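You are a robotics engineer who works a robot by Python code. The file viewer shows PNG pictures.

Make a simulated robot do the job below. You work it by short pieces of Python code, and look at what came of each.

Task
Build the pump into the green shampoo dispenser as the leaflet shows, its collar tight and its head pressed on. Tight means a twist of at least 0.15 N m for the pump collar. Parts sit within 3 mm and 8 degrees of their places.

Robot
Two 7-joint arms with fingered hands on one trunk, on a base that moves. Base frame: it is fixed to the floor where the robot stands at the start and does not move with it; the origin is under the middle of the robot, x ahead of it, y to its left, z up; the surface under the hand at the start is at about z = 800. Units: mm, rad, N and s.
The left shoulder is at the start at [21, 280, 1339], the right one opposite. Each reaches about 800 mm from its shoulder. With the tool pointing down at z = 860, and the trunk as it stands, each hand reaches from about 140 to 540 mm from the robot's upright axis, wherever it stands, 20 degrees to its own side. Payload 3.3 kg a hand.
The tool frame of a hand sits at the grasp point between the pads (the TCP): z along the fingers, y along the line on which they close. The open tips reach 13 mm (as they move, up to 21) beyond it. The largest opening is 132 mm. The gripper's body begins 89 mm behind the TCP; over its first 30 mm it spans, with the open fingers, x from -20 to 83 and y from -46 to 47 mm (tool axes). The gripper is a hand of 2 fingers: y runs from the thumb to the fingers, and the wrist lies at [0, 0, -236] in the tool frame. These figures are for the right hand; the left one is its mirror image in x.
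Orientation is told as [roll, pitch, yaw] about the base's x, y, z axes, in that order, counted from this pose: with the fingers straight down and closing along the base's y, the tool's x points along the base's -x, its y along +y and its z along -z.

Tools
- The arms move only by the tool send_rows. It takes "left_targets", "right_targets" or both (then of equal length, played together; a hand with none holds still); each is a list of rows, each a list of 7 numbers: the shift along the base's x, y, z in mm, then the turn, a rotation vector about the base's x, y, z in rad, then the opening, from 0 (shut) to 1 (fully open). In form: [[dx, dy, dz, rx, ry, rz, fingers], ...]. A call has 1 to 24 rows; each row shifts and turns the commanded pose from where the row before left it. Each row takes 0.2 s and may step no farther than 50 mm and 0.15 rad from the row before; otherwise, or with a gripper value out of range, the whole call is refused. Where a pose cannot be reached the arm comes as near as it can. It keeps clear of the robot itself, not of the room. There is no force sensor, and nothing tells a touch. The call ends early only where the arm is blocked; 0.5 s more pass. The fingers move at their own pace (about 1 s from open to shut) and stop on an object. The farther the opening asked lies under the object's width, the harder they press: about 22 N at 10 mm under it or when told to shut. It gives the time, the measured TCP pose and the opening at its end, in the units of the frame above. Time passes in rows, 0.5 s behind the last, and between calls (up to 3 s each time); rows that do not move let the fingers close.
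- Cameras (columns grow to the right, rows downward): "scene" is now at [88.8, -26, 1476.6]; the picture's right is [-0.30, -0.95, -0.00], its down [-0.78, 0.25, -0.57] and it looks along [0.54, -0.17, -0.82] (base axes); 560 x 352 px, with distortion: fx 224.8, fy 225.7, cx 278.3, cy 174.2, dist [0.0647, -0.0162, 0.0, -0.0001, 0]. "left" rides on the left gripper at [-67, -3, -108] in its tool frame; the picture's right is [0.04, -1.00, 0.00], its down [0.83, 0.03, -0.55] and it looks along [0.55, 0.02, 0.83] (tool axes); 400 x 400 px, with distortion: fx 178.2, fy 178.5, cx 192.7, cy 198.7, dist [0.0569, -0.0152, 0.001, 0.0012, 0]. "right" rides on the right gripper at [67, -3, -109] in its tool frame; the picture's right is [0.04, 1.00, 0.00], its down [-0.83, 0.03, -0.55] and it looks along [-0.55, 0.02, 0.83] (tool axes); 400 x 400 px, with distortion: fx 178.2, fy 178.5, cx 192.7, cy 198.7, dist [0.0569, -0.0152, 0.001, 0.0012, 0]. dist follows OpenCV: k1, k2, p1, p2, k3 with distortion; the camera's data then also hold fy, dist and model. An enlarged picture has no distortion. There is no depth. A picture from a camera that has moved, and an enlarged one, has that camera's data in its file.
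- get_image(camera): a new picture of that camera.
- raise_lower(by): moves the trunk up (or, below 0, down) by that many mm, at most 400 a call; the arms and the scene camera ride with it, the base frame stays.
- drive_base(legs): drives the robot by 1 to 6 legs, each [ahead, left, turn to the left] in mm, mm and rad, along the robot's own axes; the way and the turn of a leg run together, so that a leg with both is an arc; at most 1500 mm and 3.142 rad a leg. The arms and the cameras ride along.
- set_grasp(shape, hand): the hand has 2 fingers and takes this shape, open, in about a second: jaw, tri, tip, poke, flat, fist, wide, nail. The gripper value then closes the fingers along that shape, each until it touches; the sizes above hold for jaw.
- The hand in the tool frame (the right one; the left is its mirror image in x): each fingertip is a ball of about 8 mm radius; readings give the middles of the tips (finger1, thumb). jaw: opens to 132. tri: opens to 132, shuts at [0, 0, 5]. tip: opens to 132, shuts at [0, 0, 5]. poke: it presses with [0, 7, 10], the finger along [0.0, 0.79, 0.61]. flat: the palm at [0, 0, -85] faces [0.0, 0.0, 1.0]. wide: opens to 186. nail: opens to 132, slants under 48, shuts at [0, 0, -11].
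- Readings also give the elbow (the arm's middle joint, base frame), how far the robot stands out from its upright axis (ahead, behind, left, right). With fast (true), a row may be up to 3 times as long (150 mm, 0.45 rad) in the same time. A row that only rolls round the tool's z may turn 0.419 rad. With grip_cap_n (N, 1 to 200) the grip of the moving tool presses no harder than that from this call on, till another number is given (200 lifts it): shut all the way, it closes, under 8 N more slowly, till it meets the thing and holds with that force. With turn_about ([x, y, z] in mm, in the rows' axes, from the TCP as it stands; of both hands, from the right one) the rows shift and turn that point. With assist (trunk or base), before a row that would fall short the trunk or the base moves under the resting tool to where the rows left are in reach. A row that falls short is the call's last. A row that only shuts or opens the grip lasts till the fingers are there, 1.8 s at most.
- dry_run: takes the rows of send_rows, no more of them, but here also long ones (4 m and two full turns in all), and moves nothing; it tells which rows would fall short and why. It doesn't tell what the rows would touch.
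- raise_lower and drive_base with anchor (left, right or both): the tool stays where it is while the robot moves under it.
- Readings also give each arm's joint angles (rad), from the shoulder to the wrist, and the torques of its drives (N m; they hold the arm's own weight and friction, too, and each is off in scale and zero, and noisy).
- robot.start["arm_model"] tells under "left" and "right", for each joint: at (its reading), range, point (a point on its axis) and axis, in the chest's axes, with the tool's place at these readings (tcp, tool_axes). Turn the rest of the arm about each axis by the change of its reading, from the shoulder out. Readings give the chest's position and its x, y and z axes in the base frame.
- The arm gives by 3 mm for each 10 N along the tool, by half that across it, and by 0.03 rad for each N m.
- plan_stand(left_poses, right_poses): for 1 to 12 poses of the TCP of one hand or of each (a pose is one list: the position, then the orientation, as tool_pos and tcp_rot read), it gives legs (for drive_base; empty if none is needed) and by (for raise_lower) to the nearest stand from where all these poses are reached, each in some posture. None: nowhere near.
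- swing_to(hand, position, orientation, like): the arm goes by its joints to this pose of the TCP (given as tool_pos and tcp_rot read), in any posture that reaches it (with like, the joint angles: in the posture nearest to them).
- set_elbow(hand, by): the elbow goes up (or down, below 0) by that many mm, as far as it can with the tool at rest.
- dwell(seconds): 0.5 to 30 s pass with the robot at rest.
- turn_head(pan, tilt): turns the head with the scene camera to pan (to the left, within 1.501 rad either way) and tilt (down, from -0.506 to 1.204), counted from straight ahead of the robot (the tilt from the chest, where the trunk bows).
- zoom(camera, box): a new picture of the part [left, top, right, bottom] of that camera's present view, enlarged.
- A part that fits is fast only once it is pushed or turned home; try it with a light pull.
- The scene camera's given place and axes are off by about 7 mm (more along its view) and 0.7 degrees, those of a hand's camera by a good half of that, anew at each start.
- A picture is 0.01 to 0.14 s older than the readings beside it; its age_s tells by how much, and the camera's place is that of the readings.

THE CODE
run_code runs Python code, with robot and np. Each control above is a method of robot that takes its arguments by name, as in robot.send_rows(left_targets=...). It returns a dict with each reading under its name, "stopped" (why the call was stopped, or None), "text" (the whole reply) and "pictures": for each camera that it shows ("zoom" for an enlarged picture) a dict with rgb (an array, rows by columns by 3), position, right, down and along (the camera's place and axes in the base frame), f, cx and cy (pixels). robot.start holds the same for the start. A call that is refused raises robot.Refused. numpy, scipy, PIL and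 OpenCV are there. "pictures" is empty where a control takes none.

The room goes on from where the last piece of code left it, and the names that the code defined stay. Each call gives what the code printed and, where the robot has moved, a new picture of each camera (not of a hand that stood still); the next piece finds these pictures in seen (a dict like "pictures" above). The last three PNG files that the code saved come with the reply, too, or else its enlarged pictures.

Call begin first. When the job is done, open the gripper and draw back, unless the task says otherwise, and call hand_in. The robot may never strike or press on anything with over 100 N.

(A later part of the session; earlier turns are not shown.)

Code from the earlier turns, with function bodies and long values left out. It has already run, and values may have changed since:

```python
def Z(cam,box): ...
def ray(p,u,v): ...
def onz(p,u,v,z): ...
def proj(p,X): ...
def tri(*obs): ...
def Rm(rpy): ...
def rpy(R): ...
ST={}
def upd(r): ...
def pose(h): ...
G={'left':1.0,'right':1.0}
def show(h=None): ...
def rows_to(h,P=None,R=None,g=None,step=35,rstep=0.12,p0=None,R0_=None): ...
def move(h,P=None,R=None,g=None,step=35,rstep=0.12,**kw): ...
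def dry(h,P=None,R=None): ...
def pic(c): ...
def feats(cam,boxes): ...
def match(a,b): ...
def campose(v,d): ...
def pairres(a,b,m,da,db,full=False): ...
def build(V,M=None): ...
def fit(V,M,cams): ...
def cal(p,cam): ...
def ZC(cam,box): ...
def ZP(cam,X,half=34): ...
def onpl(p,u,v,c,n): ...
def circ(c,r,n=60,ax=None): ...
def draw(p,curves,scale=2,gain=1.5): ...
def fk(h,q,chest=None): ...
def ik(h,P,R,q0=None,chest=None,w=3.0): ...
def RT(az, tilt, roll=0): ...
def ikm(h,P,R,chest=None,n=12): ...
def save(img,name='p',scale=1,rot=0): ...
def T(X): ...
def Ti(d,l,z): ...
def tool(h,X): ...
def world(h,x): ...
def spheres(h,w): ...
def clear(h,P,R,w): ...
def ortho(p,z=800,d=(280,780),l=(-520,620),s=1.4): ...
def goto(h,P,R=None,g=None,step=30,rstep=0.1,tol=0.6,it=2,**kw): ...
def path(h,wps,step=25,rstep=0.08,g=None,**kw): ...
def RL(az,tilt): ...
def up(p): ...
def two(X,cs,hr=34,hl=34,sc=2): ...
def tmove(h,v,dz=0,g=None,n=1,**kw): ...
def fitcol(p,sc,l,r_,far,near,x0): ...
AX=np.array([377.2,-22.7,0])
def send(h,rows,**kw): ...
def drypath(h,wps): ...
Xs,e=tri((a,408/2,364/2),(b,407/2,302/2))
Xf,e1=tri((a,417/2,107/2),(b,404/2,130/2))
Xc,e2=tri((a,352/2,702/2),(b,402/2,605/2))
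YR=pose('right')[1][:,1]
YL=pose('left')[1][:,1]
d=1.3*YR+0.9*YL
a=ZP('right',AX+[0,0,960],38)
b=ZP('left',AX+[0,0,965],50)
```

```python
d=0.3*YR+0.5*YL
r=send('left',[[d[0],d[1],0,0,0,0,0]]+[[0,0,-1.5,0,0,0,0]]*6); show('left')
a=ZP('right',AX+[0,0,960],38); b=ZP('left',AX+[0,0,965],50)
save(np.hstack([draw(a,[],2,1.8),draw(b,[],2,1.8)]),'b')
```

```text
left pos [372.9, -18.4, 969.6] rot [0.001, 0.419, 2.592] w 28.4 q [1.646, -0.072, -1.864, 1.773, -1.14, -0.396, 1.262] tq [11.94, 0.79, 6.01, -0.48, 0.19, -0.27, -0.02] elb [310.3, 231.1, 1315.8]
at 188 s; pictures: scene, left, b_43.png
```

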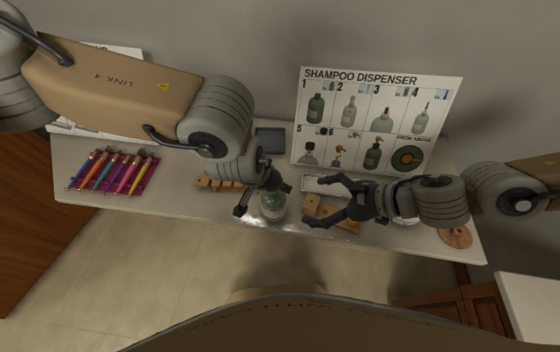

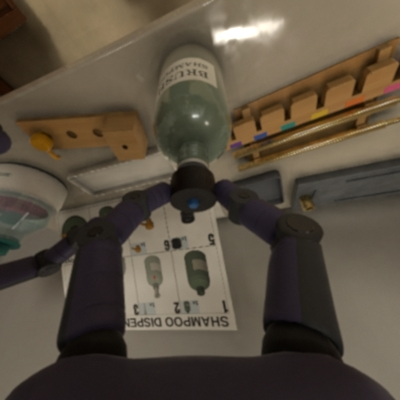

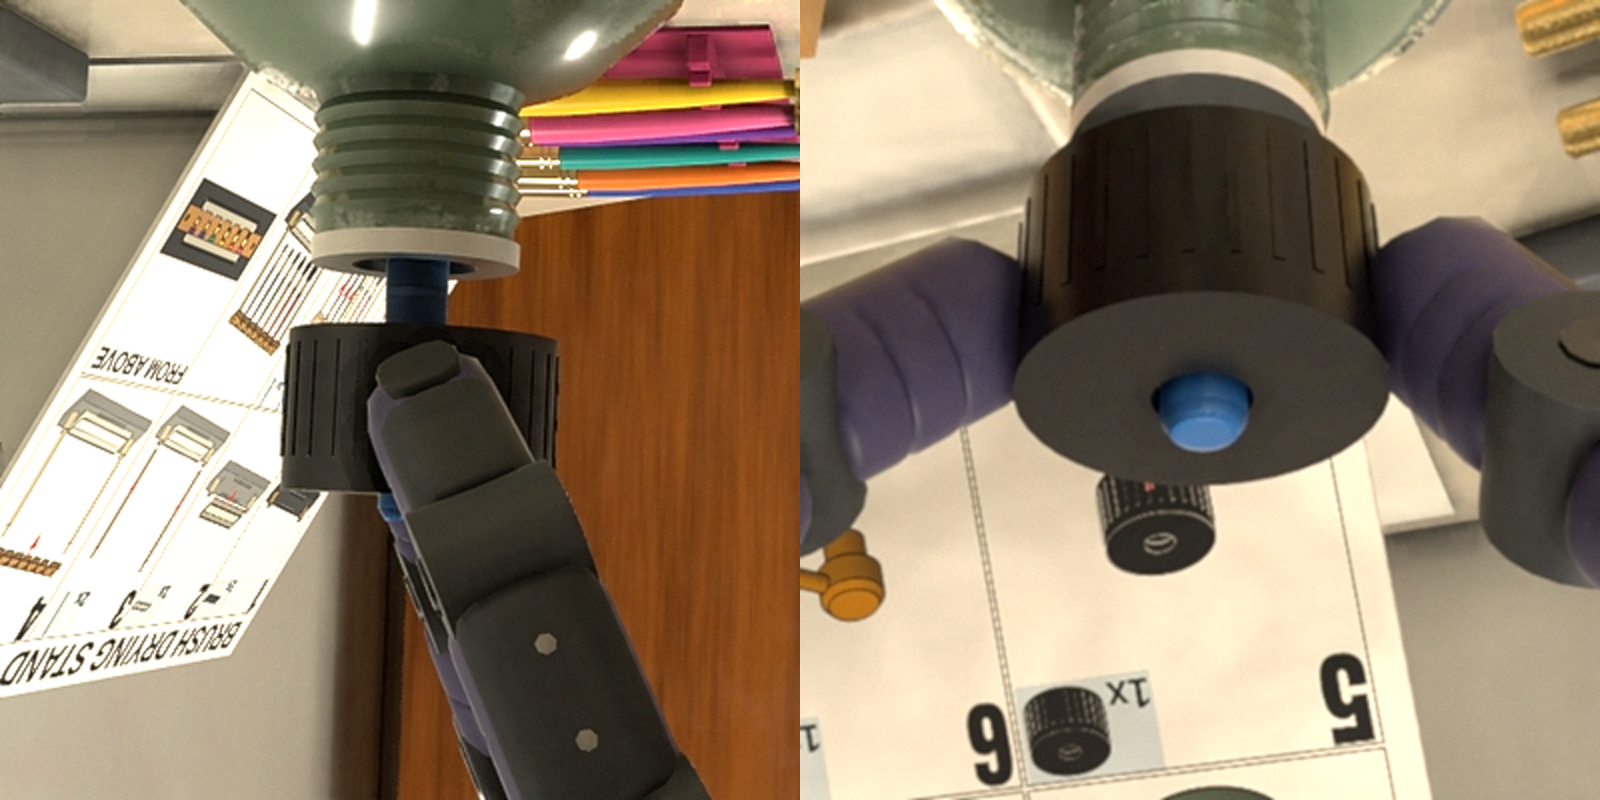

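```python
d=-0.7*YR
r=send('left',[[d[0],d[1],0,0,0,0,0]]+[[0,0,-1.5,0,0,0,0]]*7); show('left')
ims_=[draw(ZP('right',AX+[0,0,950],38),[],1.5,1.8)]
for i in range(2):
    r=send('left',[[0,0,-1,0,0,0,0]]*2); show('left')
    ims_.append(draw(ZP('right',AX+[0,0,950],38),[],1.5,1.8))
save(np.hstack(ims_),'b')
```

```text
left pos [373.4, -19.8, 960.1] rot [0.001, 0.419, 2.592] w 28.4 q [1.621, -0.082, -1.878, 1.751, -1.124, -0.414, 1.246] tq [12.62, -0.29, 5.73, -0.49, 0.02, -0.2, 0.05] elb [311.0, 230.5, 1307.2]
left pos [372.4, -19.9, 958.2] rot [0.003, 0.419, 2.592] w 28.4 q [1.616, -0.079, -1.883, 1.749, -1.119, -0.417, 1.239] tq [12.17, 0.09, 6.05, -0.38, 0.12, -0.29, 0.07] elb [311.0, 230.9, 1305.6]
left pos [372.1, -20.1, 956.5] rot [0.001, 0.419, 2.592] w 28.4 q [1.614, -0.079, -1.885, 1.747, -1.117, -0.421, 1.237] tq [11.94, -0.09, 5.77, -0.59, 0.27, -0.05, 0.0] elb [308.1, 229.9, 1304.6]
at 191 s; pictures: scene, left, b_44.png
```

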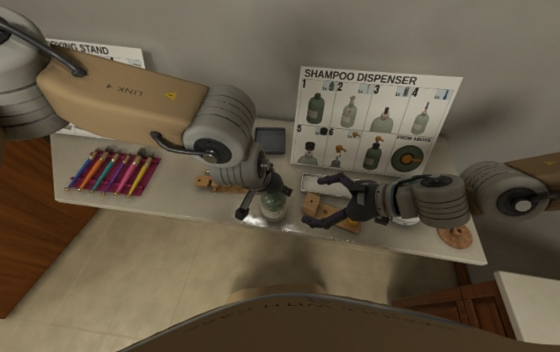

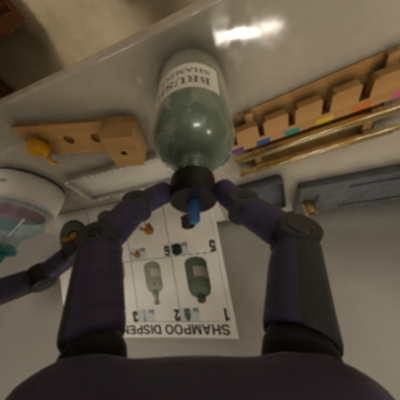

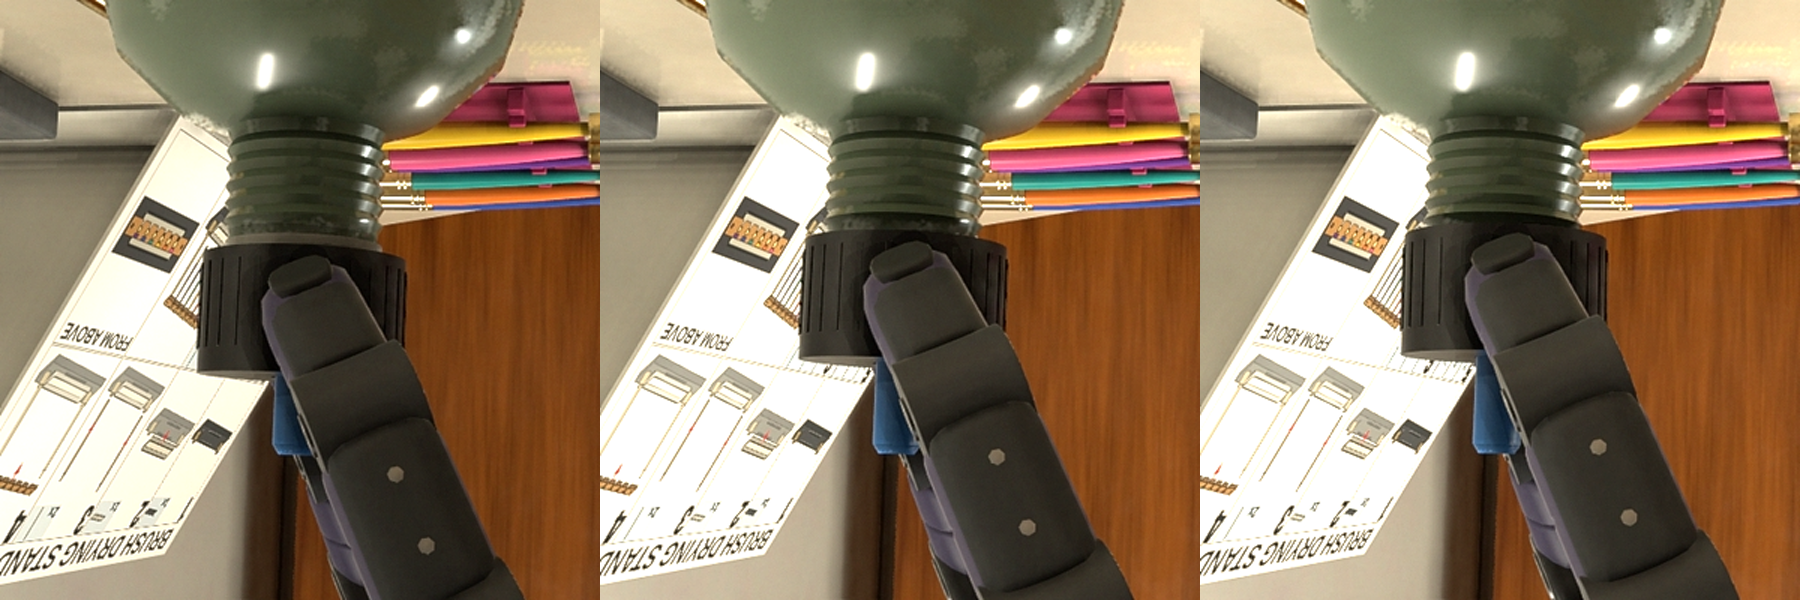

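```python
r=send('left',[[0,0,0,0,0,0,0.26],[0,0,0,0,0,0,0.31],[0,0,0,0,0,0,0.40]])
p,R=pose('left')
r=move('left',p-R[:,2]*55,step=10); show('left')
a=ZP('right',AX+[0,0,950],38); b=ZP('left',AX+[0,0,950],50)
save(np.hstack([draw(a,[],2,1.8),draw(b,[],2,1.8)]),'b')
for az in (-0.8,-1.0,-1.2):
    for tl in (1.0,1.15):
        R=RL(az,tl); q,e,m=ik('left',AX+[0,0,862]-R[:,2]*6,R); print(az,tl,q,e,m,T(AX+[0,0,862]+R@[-67,0,-115]),fk('left',q)[2][[3,5]].round().tolist())
```

```text
left pos [352.9, -6.3, 1004.7] rot [0.003, 0.42, 2.592] w 52.6 q [1.707, -0.044, -1.806, 1.916, -1.225, -0.375, 1.389] tq [11.6, 0.32, 6.0, -1.04, -0.06, -0.13, -0.01] elb [308.1, 239.6, 1345.0]
-0.8 1.0 [ 0.272  0.349 -1.173  1.68   0.095 -0.551 -1.104] 0.0 0.75 [256.376 143.278 867.756] [[106.0, 355.0, 1044.0], [235.0, 124.0, 993.0]]
-0.8 1.15 [ 0.208  0.351 -1.177  1.595  0.204 -0.298 -1.176] 0.0 0.75 [256.919 142.952 847.821] [[89.0, 356.0, 1039.0], [223.0, 136.0, 961.0]]
-1.0 1.0 [ 0.349  0.397 -1.089  1.629 -0.222 -0.4   -1.034] 0.0 0.8 [272.242 164.566 867.756] [[127.0, 370.0, 1056.0], [267.0, 149.0, 993.0]]
-1.0 1.15 [ 0.288  0.404 -1.097  1.546 -0.099 -0.162 -1.123] 0.0 0.81 [272.709 164.139 847.821] [[111.0, 372.0, 1051.0], [258.0, 163.0, 961.0]]
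-1.2 1.0 [ 0.474  0.413 -1.087  1.517 -0.45  -0.207 -1.014] 0.0 0.81 [292.02  182.277 867.756] [[158.0, 374.0, 1073.0], [303.0, 167.0, 993.0]]
-1.2 1.15 [ 0.41   0.415 -1.075  1.427 -0.348  0.015 -1.113] 0.0 0.82 [292.393 181.766 847.821] [[142.0, 375.0, 1065.0], [297.0, 183.0, 961.0]]
at 194 s; pictures: scene, left, b_45.png
```

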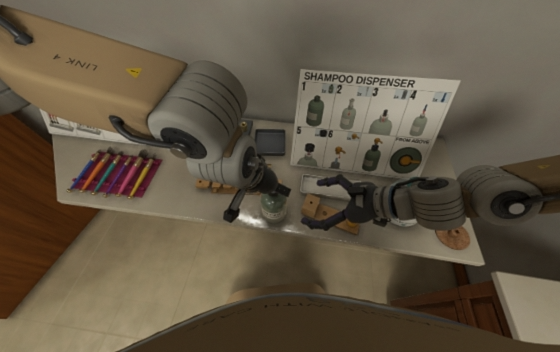

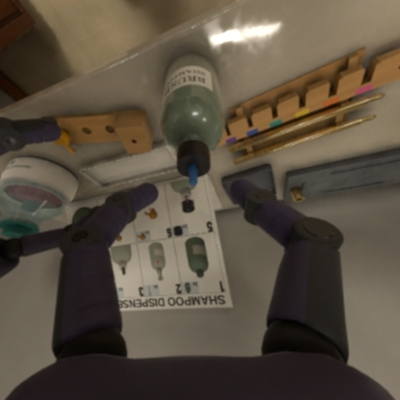

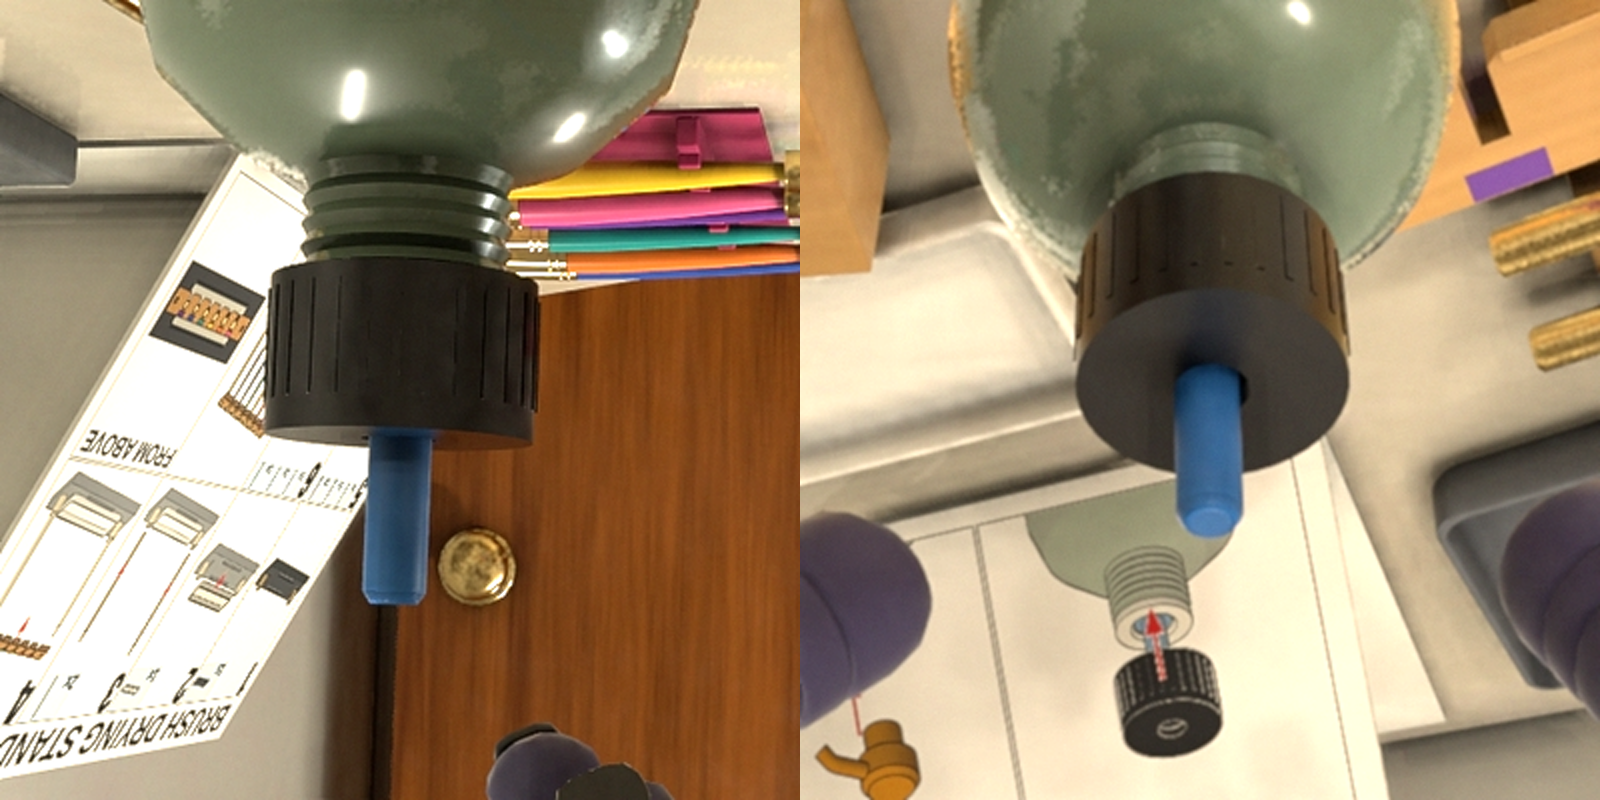

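```python
RH=RL(-1.0,1.05); PH=AX+[0,0,858]-RH[:,2]*6
wps=[([335,90,990],RL(-1.0,0.5)),(PH-RH[:,2]*95,RH)]
if drypath('left',wps+[(PH,RH)]):
    r=path('left',wps,step=20,g=0.8)
show('left')
a=ZP('right',AX+[0,0,870],90); b=ZP('left',AX+[0,0,870],90)
cs=[circ(AX+[0,0,858],36.5),circ(AX+[0,0,800],36.5),circ(AX+[0,0,952.6],16.3)]
save(np.hstack([draw(a,cs,2,1.6),draw(b,cs,2,1.6)]),'b')
```

```text
7 every row is in reach
left pos [330.8, 50.4, 907.6] rot [-0.005, 1.047, 2.138] w 104.2 q [0.812, 0.749, -1.904, 1.986, 0.326, -0.401, -0.756] tq [8.61, 1.69, 4.41, 3.71, 0.85, 0.46, 0.01] elb [183.2, 456.9, 1149.7]
at 198 s; pictures: scene, left, b_46.png
```

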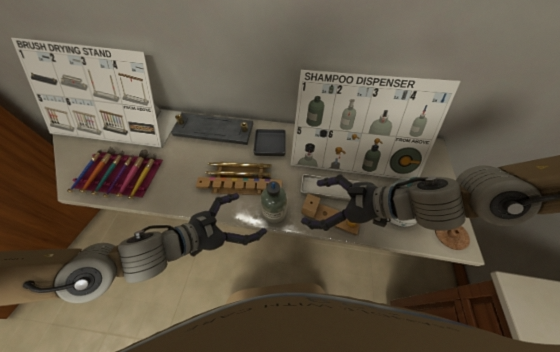

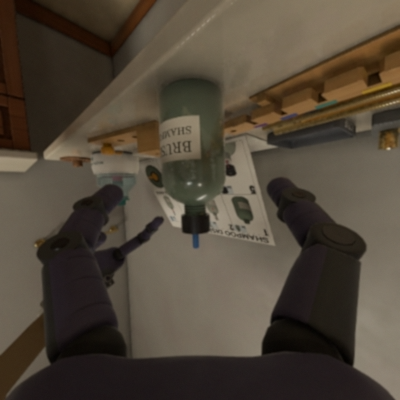

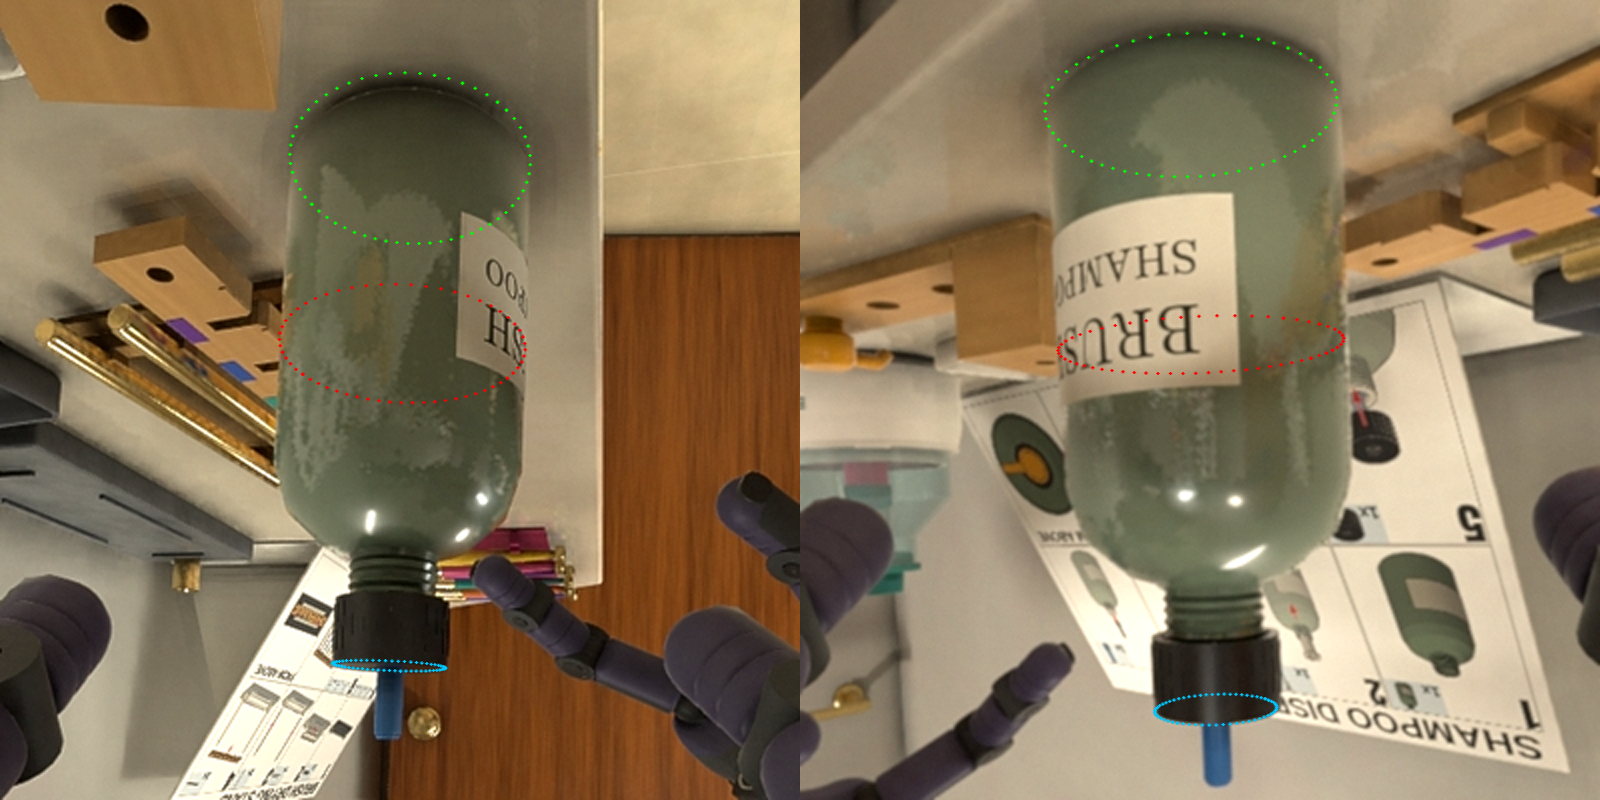

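```python
r=move('left',PH-RH[:,1]*0.8,RH,step=12,g=0.72); show('left')
a=ZP('right',AX+[0,0,870],90); b=ZP('left',AX+[0,0,870],110)
cs=[circ(AX+[0,0,858],36.5)]+[world('left',t) for t in ST['left_fingertips']]
save(np.hstack([draw(a,cs,2,1.6),draw(b,cs,2,1.6)]),'b')
```

```text
left pos [373.3, -17.6, 862.2] rot [0.008, 1.053, 2.147] w 93.6 q [0.791, 0.469, -1.836, 1.642, 0.255, -0.349, -0.651] tq [9.49, 0.16, 5.04, 3.41, 1.04, 0.53, 0.0] elb [207.2, 387.8, 1108.8]
at 201 s; pictures: scene, left, b_47.png
```

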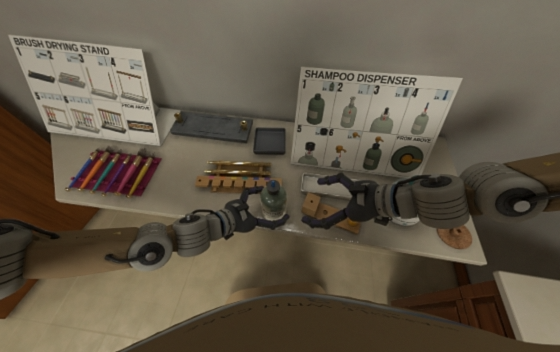

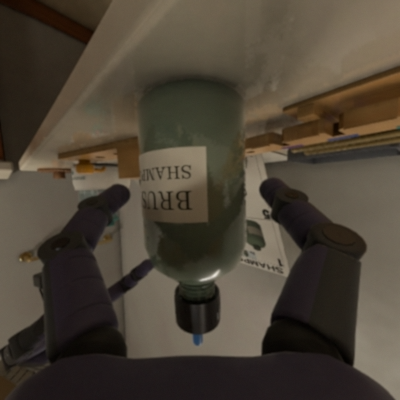

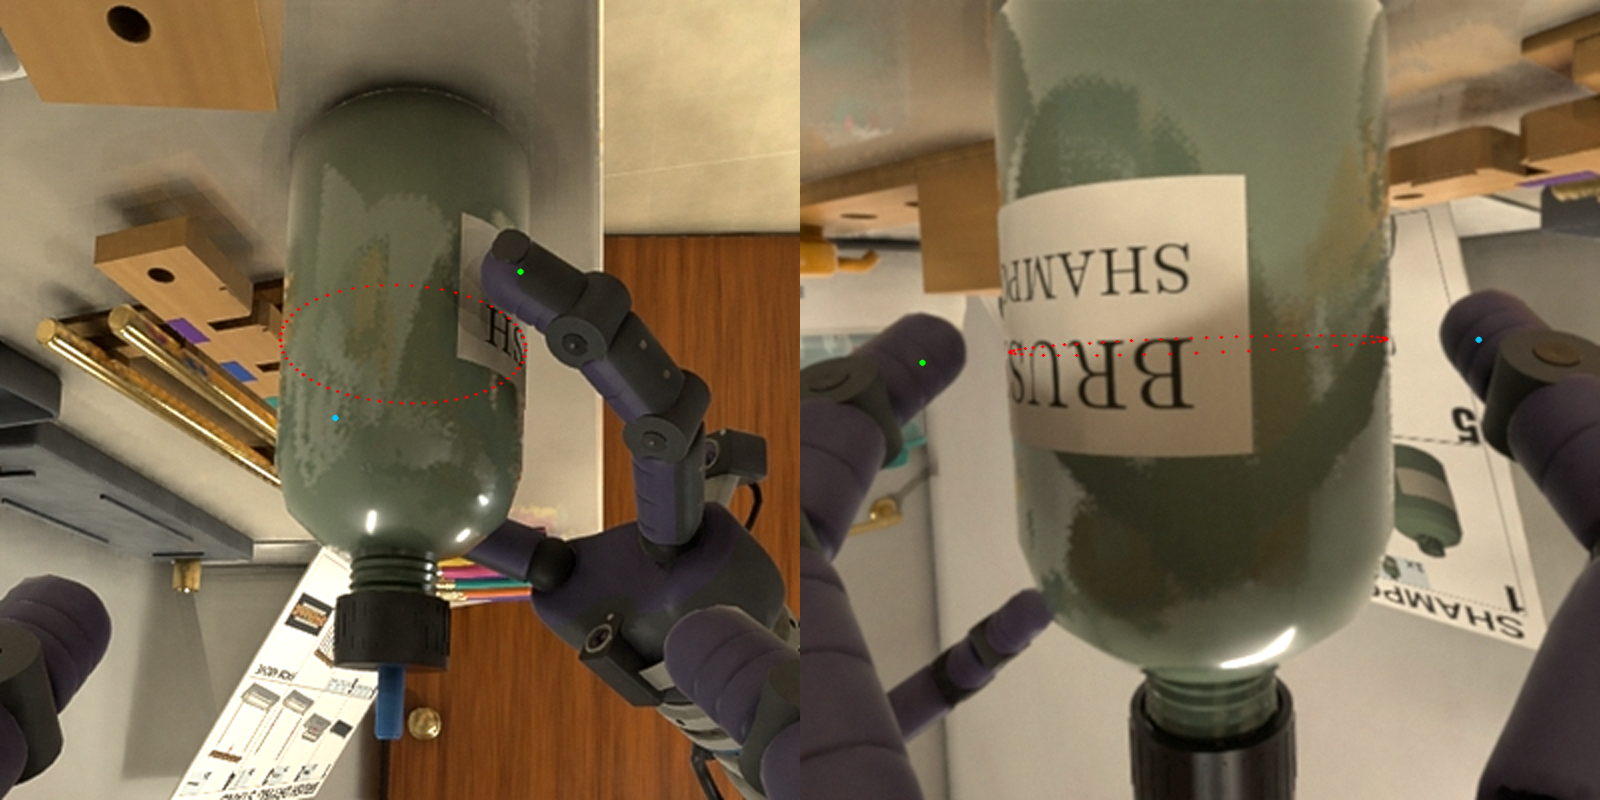

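```python
r=tmove('left',[0,0.7,1.0])
r=send('left',[[0,0,0,0,0,0,0.0]],grip_cap_n=7); show('left')
r=send('left',[[0,0,0,0,0,0,0.0]]*2,grip_cap_n=18); show('left'); print(ST['left_fingertips'])
a=ZP('right',AX+[0,0,870],90); 
cs=[circ(AX+[0,0,858],36.5),circ(AX+[0,0,952.6],16.3)]
i1=draw(a,cs,2,1.6)
wps=[([335,-120,1000],RT(1.05,0.45)),([360,-70,1015],RT(1.05,0.1)),(AX+[0,0,1005],RT(1.05,0))]
if drypath('right',wps):
    r=path('right',wps,step=20,g=0.4)
show('right')
a=ZP('right',AX+[0,0,955],40)
save(np.hstack([i1,draw(a,[circ(AX+[0,0,952.6],16.3),circ(AX+[0,0,973],3)],2,1.6)]),'b')
```

```text
left pos [373.2, -18.5, 861.3] rot [0.009, 1.054, 2.149] w 66.8 q [0.789, 0.464, -1.836, 1.637, 0.255, -0.347, -0.651] tq [10.2, 0.82, 4.91, 2.63, 0.98, 0.25, 0.04] elb [205.0, 386.4, 1108.5]
left pos [373.3, -18.4, 861.3] rot [0.009, 1.054, 2.149] w 65.6 q [0.787, 0.464, -1.836, 1.637, 0.257, -0.349, -0.651] tq [9.52, 0.41, 4.55, 2.55, 0.9, 0.32, 0.04] elb [205.0, 386.4, 1108.5]
[[0.2, 37.7, 5.1], [-0.1, -44.4, 5.0]]
5 every row is in reach
right pos [377.9, -18.1, 1006.5] rot [-0.002, -0.005, 1.053] w 52.9 q [1.911, -0.199, -2.066, 1.412, -1.058, 0.401, 0.581] tq [12.56, 2.1, 4.81, -0.76, 0.13, 0.08, 0.07] elb [288.6, -199.5, 1385.3]
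at 208 s; pictures: scene, right, left, b_48.png
```

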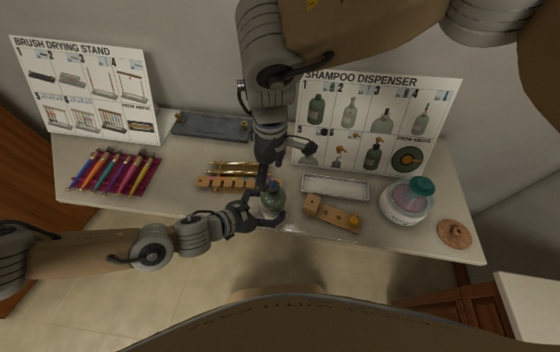

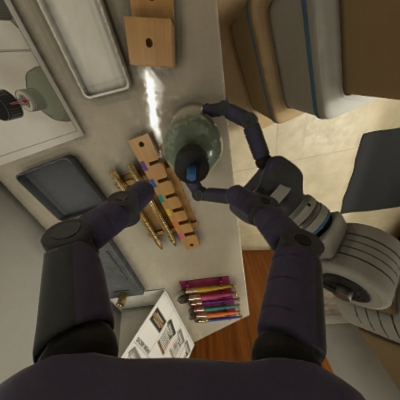

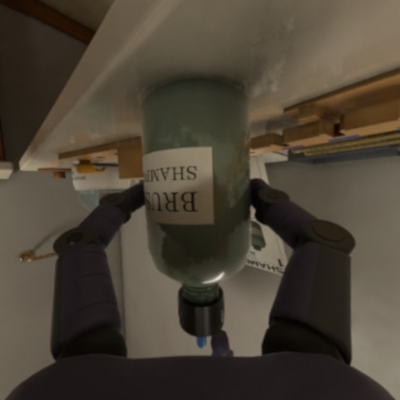

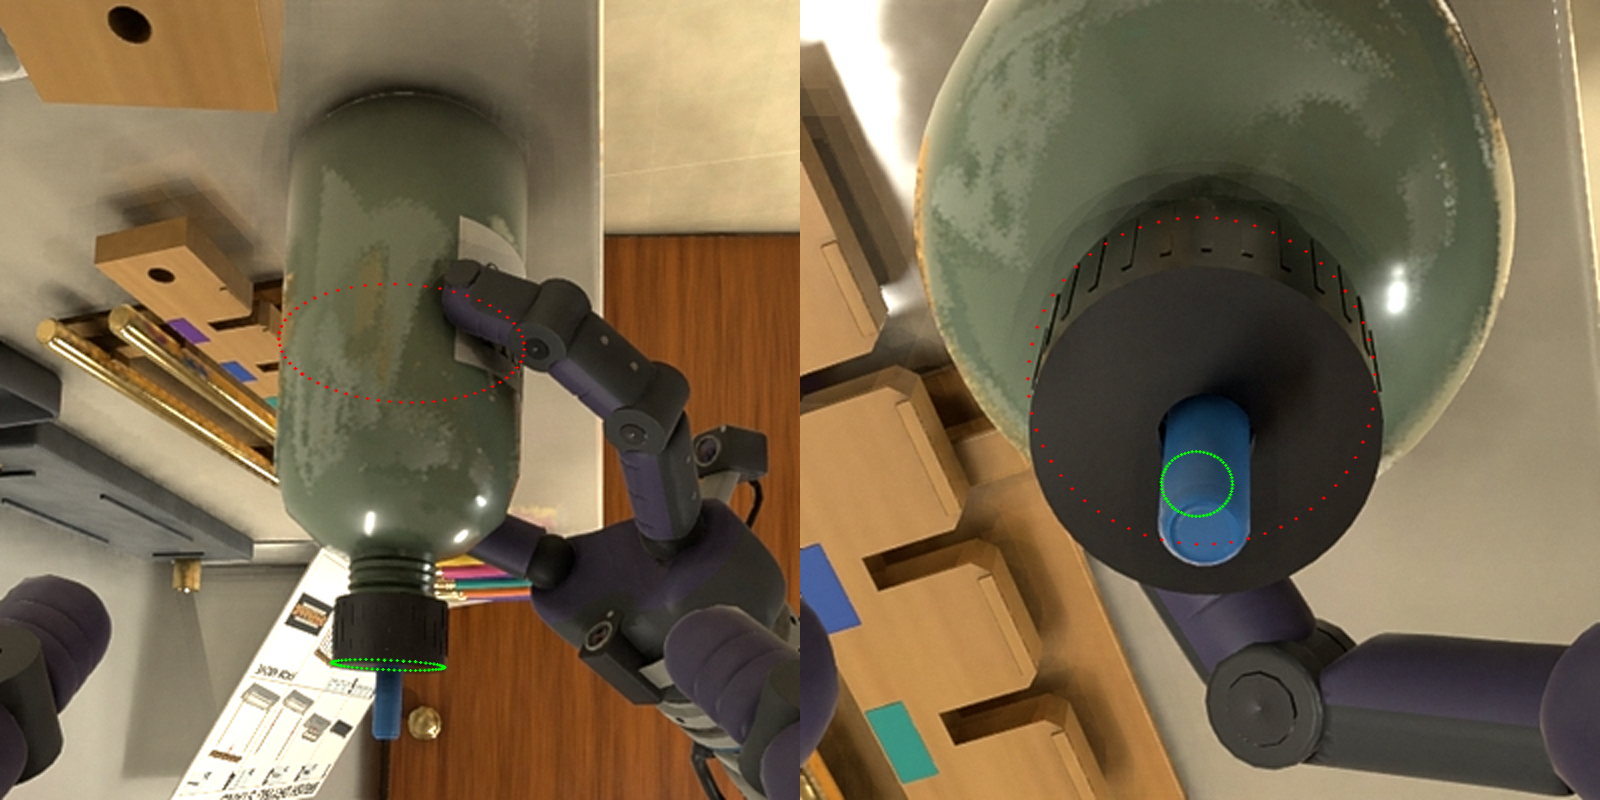

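```python
def rollrows(ang,dz=0,g=None,st=0.4):
    n=int(np.ceil(abs(ang)/st)); return [[0,0,dz/n,0,0,ang/n,G['right'] if g is None else g]]*n
def fixzoom(cam='right',box=(150,140,240,230)): return ZC(cam,list(box))
Xc=onz(a,406/2,428/2,952.6); print(Xc,tool('right',Xc))
p,R=pose('right')
r=move('right',np.array([Xc[0],Xc[1],975]),RT(1.05,0),step=10); show('right')
e1=fixzoom(); pe1=pose('right')
r=send('right',rollrows(np.pi)); show('right')
e2=fixzoom(); pe2=pose('right')
axis=world('right',[[0,0,z] for z in range(0,44,2)])
save(np.hstack([draw(e1,[pe1[0]+np.array([[0,0,z] for z in range(0,44,2)])@pe1[1].T],2,1.8),draw(e2,[axis],2,1.8)]),'b')
```

```text
[378.553 -18.926 952.6  ] [ 0.664 -0.868 53.899]
right pos [378.6, -19.3, 973.8] rot [-0.001, 0.001, 1.055] w 52.9 q [1.838, -0.215, -2.107, 1.374, -1.03, 0.358, 0.565] tq [13.29, 1.89, 4.91, -0.62, 0.1, 0.03, 0.13] elb [293.1, -194.3, 1366.1]
right pos [378.7, -20.5, 975.5] rot [0.004, -0.004, -2.089] w 52.9 q [1.908, -0.251, -2.218, 1.407, -0.892, 0.424, -2.494] tq [13.27, 1.58, 4.25, -1.38, 0.09, 0.17, 0.09] elb [288.3, -184.1, 1379.2]
at 211 s; pictures: scene, right, b_49.png
```

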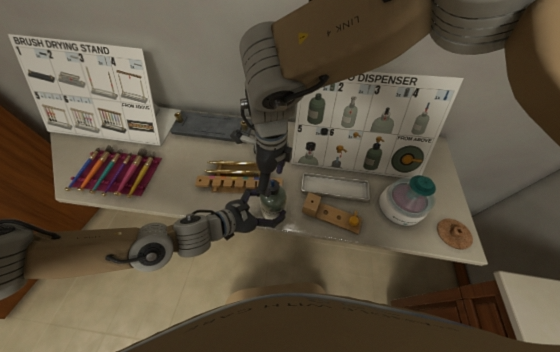

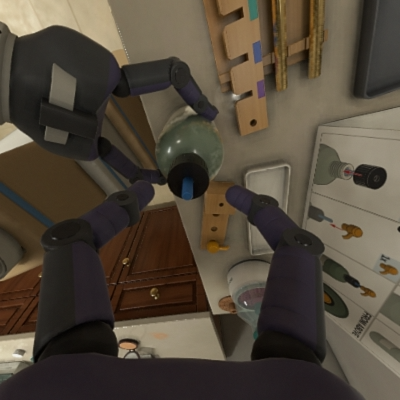

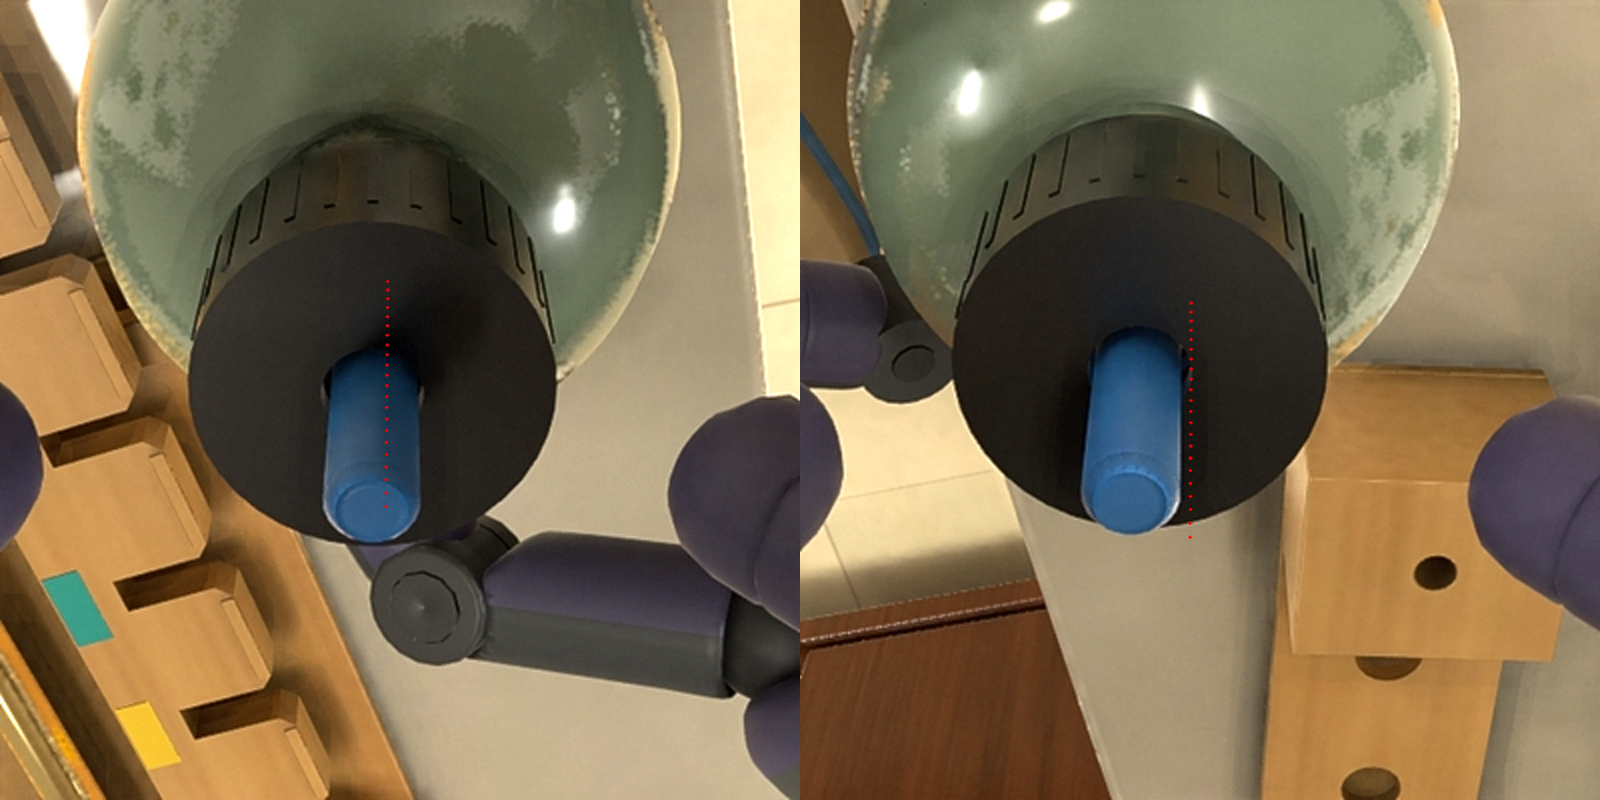

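```python
r=tmove('right',[1.1,-1.46,0])
r=tmove('right',[0,0,0],-23.5,n=4,g=0.36); show('right')
e3=ZC('right',[140,140,250,250])
def lview(): return ZC('left',[160,270,245,355])
l0=lview()
r=send('right',[[0,0,0,0,0,0,0.0]],grip_cap_n=7); show('right'); print(ST['right_fingertips'])
e4=ZC('right',[140,140,250,250]); l1=lview()
save(np.vstack([np.hstack([draw(e3,[],1.5,1.8),draw(e4,[],1.5,1.8)]),np.hstack([draw(l0,[],1.5,2.2),draw(l1,[],1.5,2.2)])]),'b')
```

```text
right pos [377.6, -17.6, 950.4] rot [0.003, -0.007, -2.095] w 46.9 q [1.799, -0.253, -2.189, 1.344, -0.955, 0.349, -2.55] tq [13.56, 0.76, 4.52, -0.96, 0.02, 0.18, 0.07] elb [294.1, -182.8, 1352.4]
right pos [377.1, -17.2, 950.3] rot [0.003, -0.007, -2.095] w 29.0 q [1.799, -0.253, -2.19, 1.344, -0.953, 0.349, -2.548] tq [13.52, 1.53, 4.23, -1.33, -0.06, -0.13, 0.06] elb [293.8, -183.4, 1352.5]
[[0.3, 21.6, 4.1], [-0.1, -21.6, 4.9]]
at 214 s; pictures: scene, right, b_50.png
```

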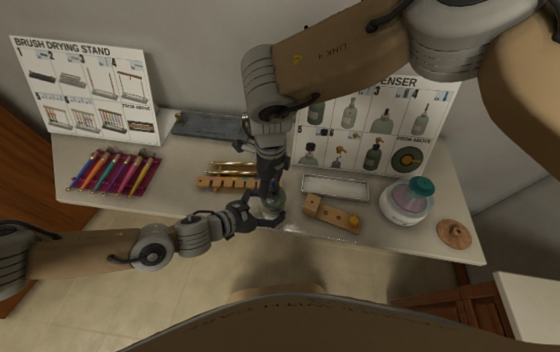

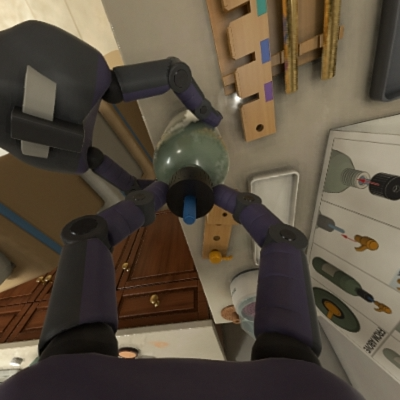

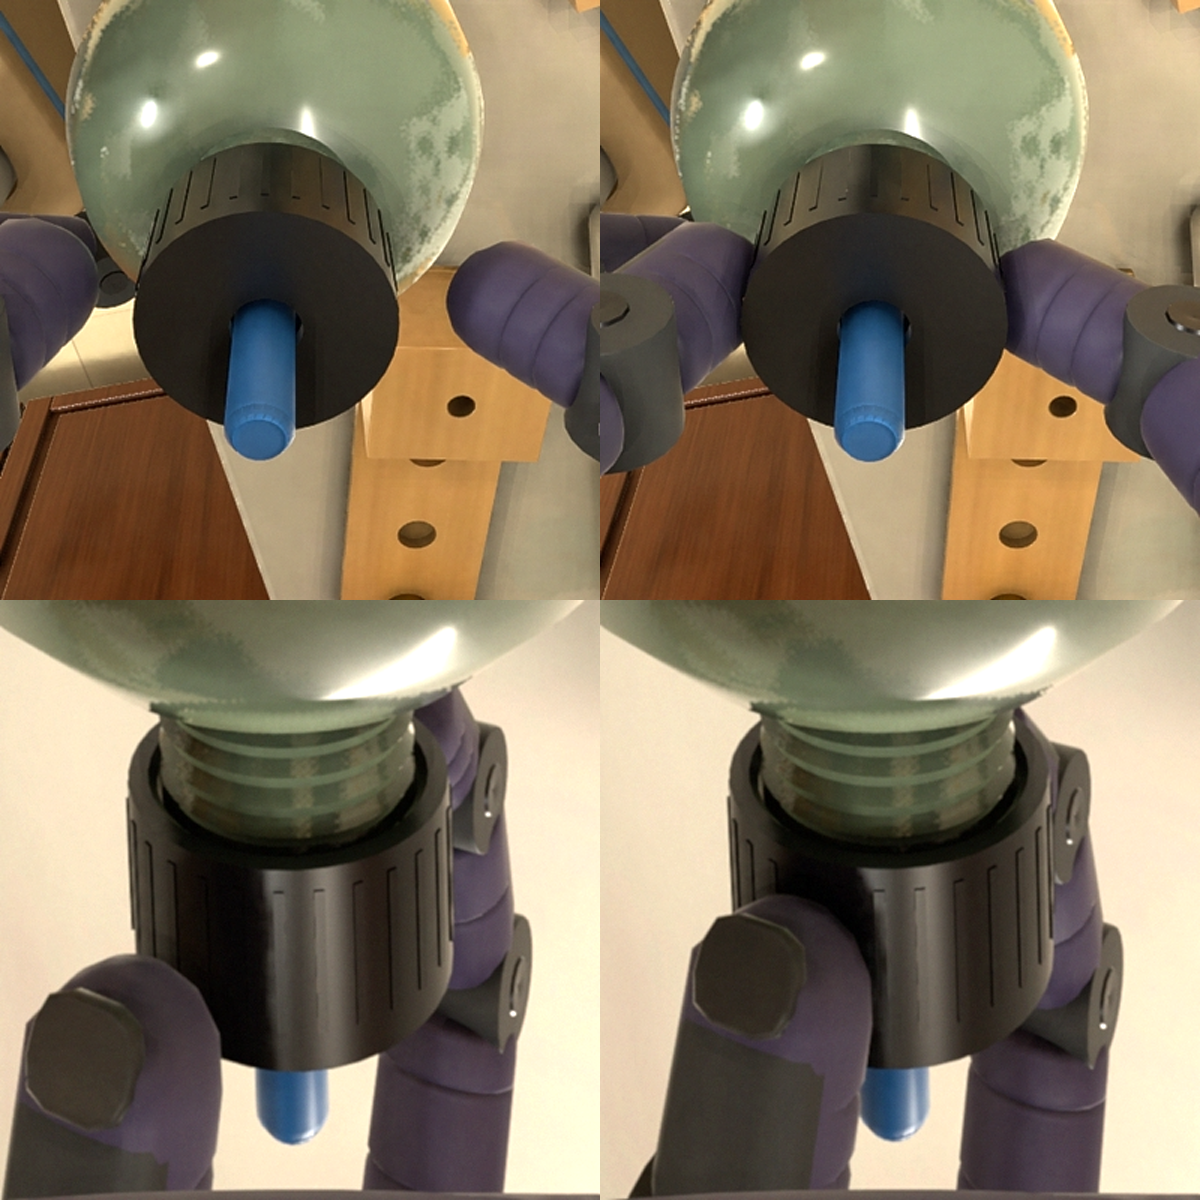

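```python
PITCH=3.0
def screw(ang,extra=0,st=0.14,pitch=PITCH,**kw):
    n=int(np.ceil(abs(ang)/st)); dz=ang/(2*np.pi)*pitch+extra
    return send('right',[[0,0,dz/n,0,0,ang/n,G['right']]]*n,**kw)
def brief(): print('z',ST['right_tool_pos'],'yaw',ST['right_tcp_rot'],'w',ST['right_gripper_width'],'q7',ST['right_joint angles'][6],'tqR',ST['right_joint torques'][3:],'tqL',ST['left_joint torques'][3:])
LV=[l1]; RVW=[e4]
r=send('right',[[0,0,-0.8,0,0,0,0]],grip_cap_n=9); brief()
for i in range(3):
    r=screw(-1.72); brief()
    LV.append(lview()); RVW.append(ZC('right',[140,140,250,250]))
    if r['stopped']: break
save(np.vstack([np.hstack([draw(x,[],1.1,1.8) for x in RVW]),np.hstack([draw(x,[],1.1,2.2) for x in LV])]),'b')
```

```text
z [377.2, -17.6, 950.1] yaw [0.003, -0.005, -2.095] w 28.4 q7 -2.548 tqR [-0.88, -0.24, -0.16, 0.11] tqL [2.66, 0.72, 0.37, 0.03]
z [377.5, -19.4, 948.6] yaw [0.003, 0.005, 2.466] w 28.3 q7 -1.021 tqR [0.11, -0.72, -0.19, 0.13] tqL [2.44, 0.69, -0.03, 0.13]
z [376.7, -19.9, 947.1] yaw [0.005, 0.0, 0.753] w 28.6 q7 0.686 tqR [0.36, -0.71, 0.32, 0.16] tqL [1.93, 1.23, 0.18, 0.05]
z [377.4, -17.5, 945.5] yaw [-0.002, -0.001, -0.973] w 29.2 q7 2.421 tqR [-0.21, -0.1, 0.03, 0.06] tqL [3.11, 0.89, 0.4, 0.13]
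at 224 s; pictures: scene, right, b_51.png
```

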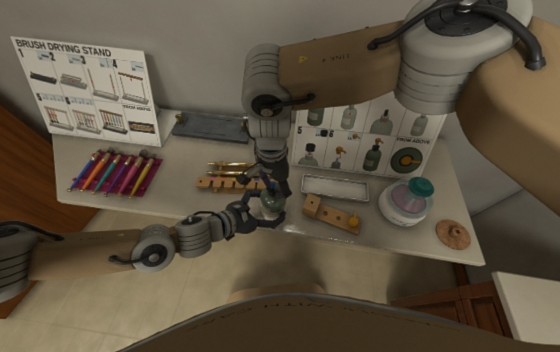

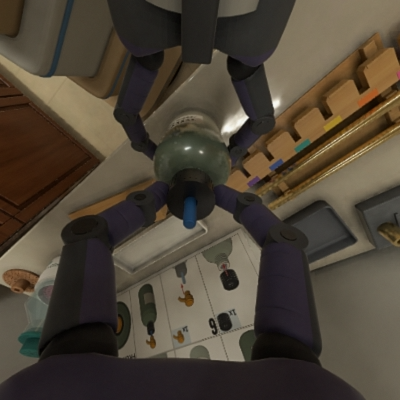

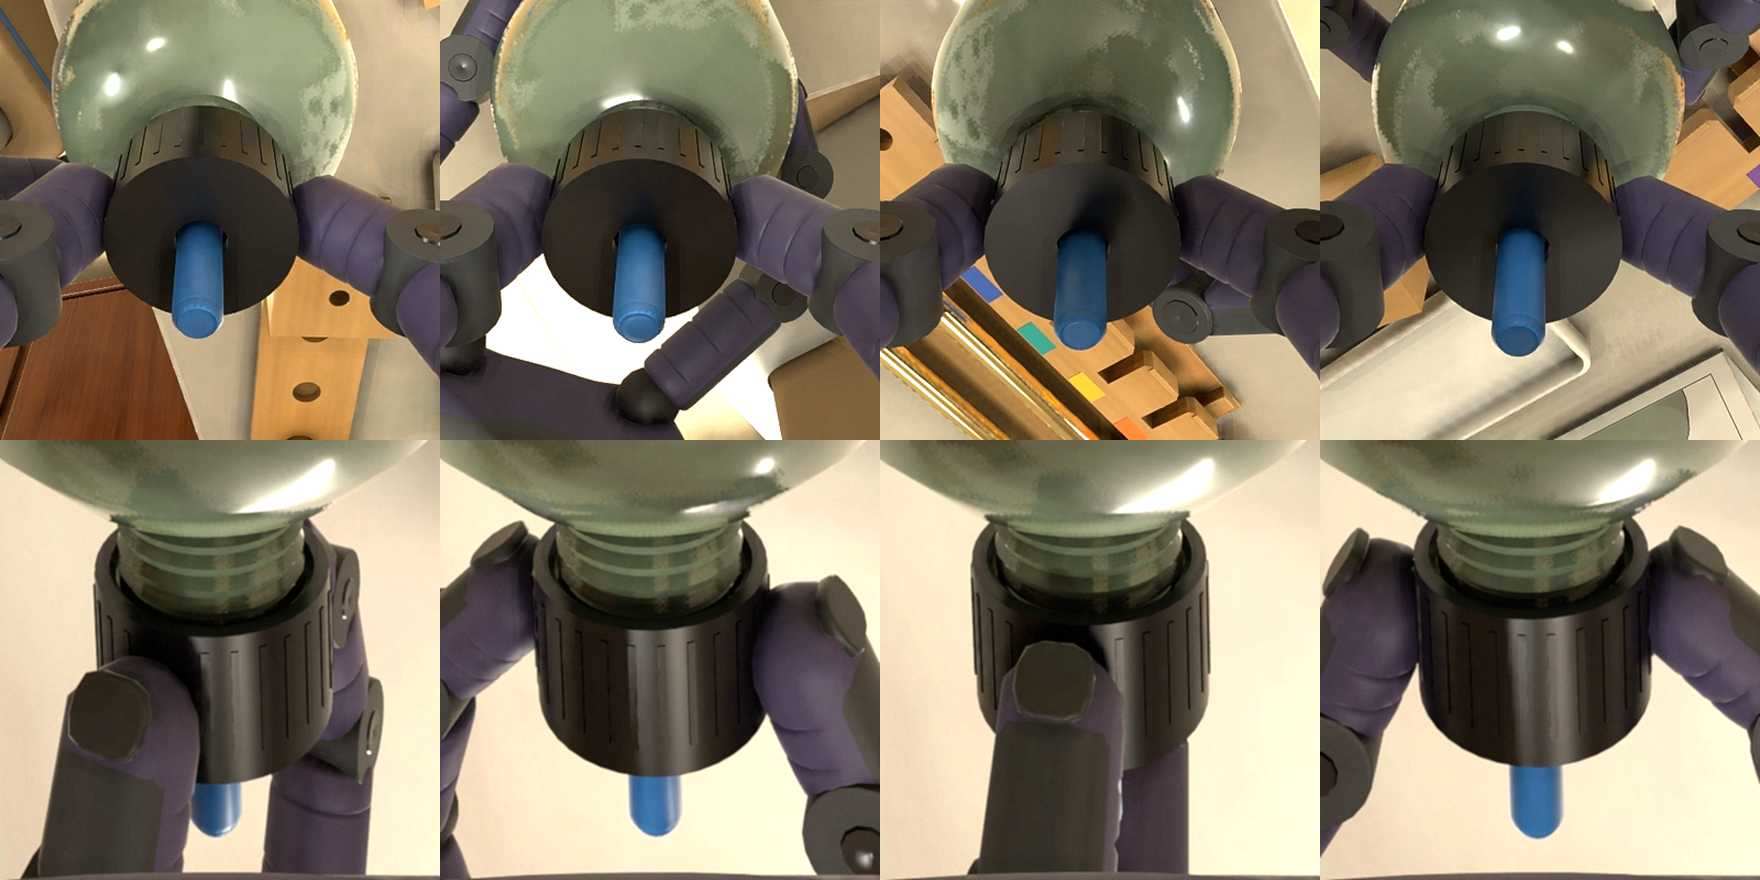

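```python
def regrip(ang,dz=0.8,cap=9):
    r=send('right',[[0,0,0,0,0,0,0.27],[0,0,0,0,0,0,0.36]])
    r=send('right',[[0,0,dz,0,0,0,0.36]]+rollrows(ang,0,0.36)); brief()
    e=ZC('right',[140,140,250,250])
    return e
e5=regrip(5.16)
l2=lview()
save(np.hstack([draw(e5,[],1.5,1.8),draw(e3,[],1.5,1.8),draw(l2,[],1.5,2.2)]),'b')
```

```text
z [379.2, -17.6, 944.0] yaw [0.004, -0.003, -2.087] w 47.5 q7 -2.541 tqR [-1.21, 0.1, 0.18, 0.07] tqL [3.14, 0.97, 0.46, 0.04]
at 228 s; pictures: scene, right, b_52.png
```

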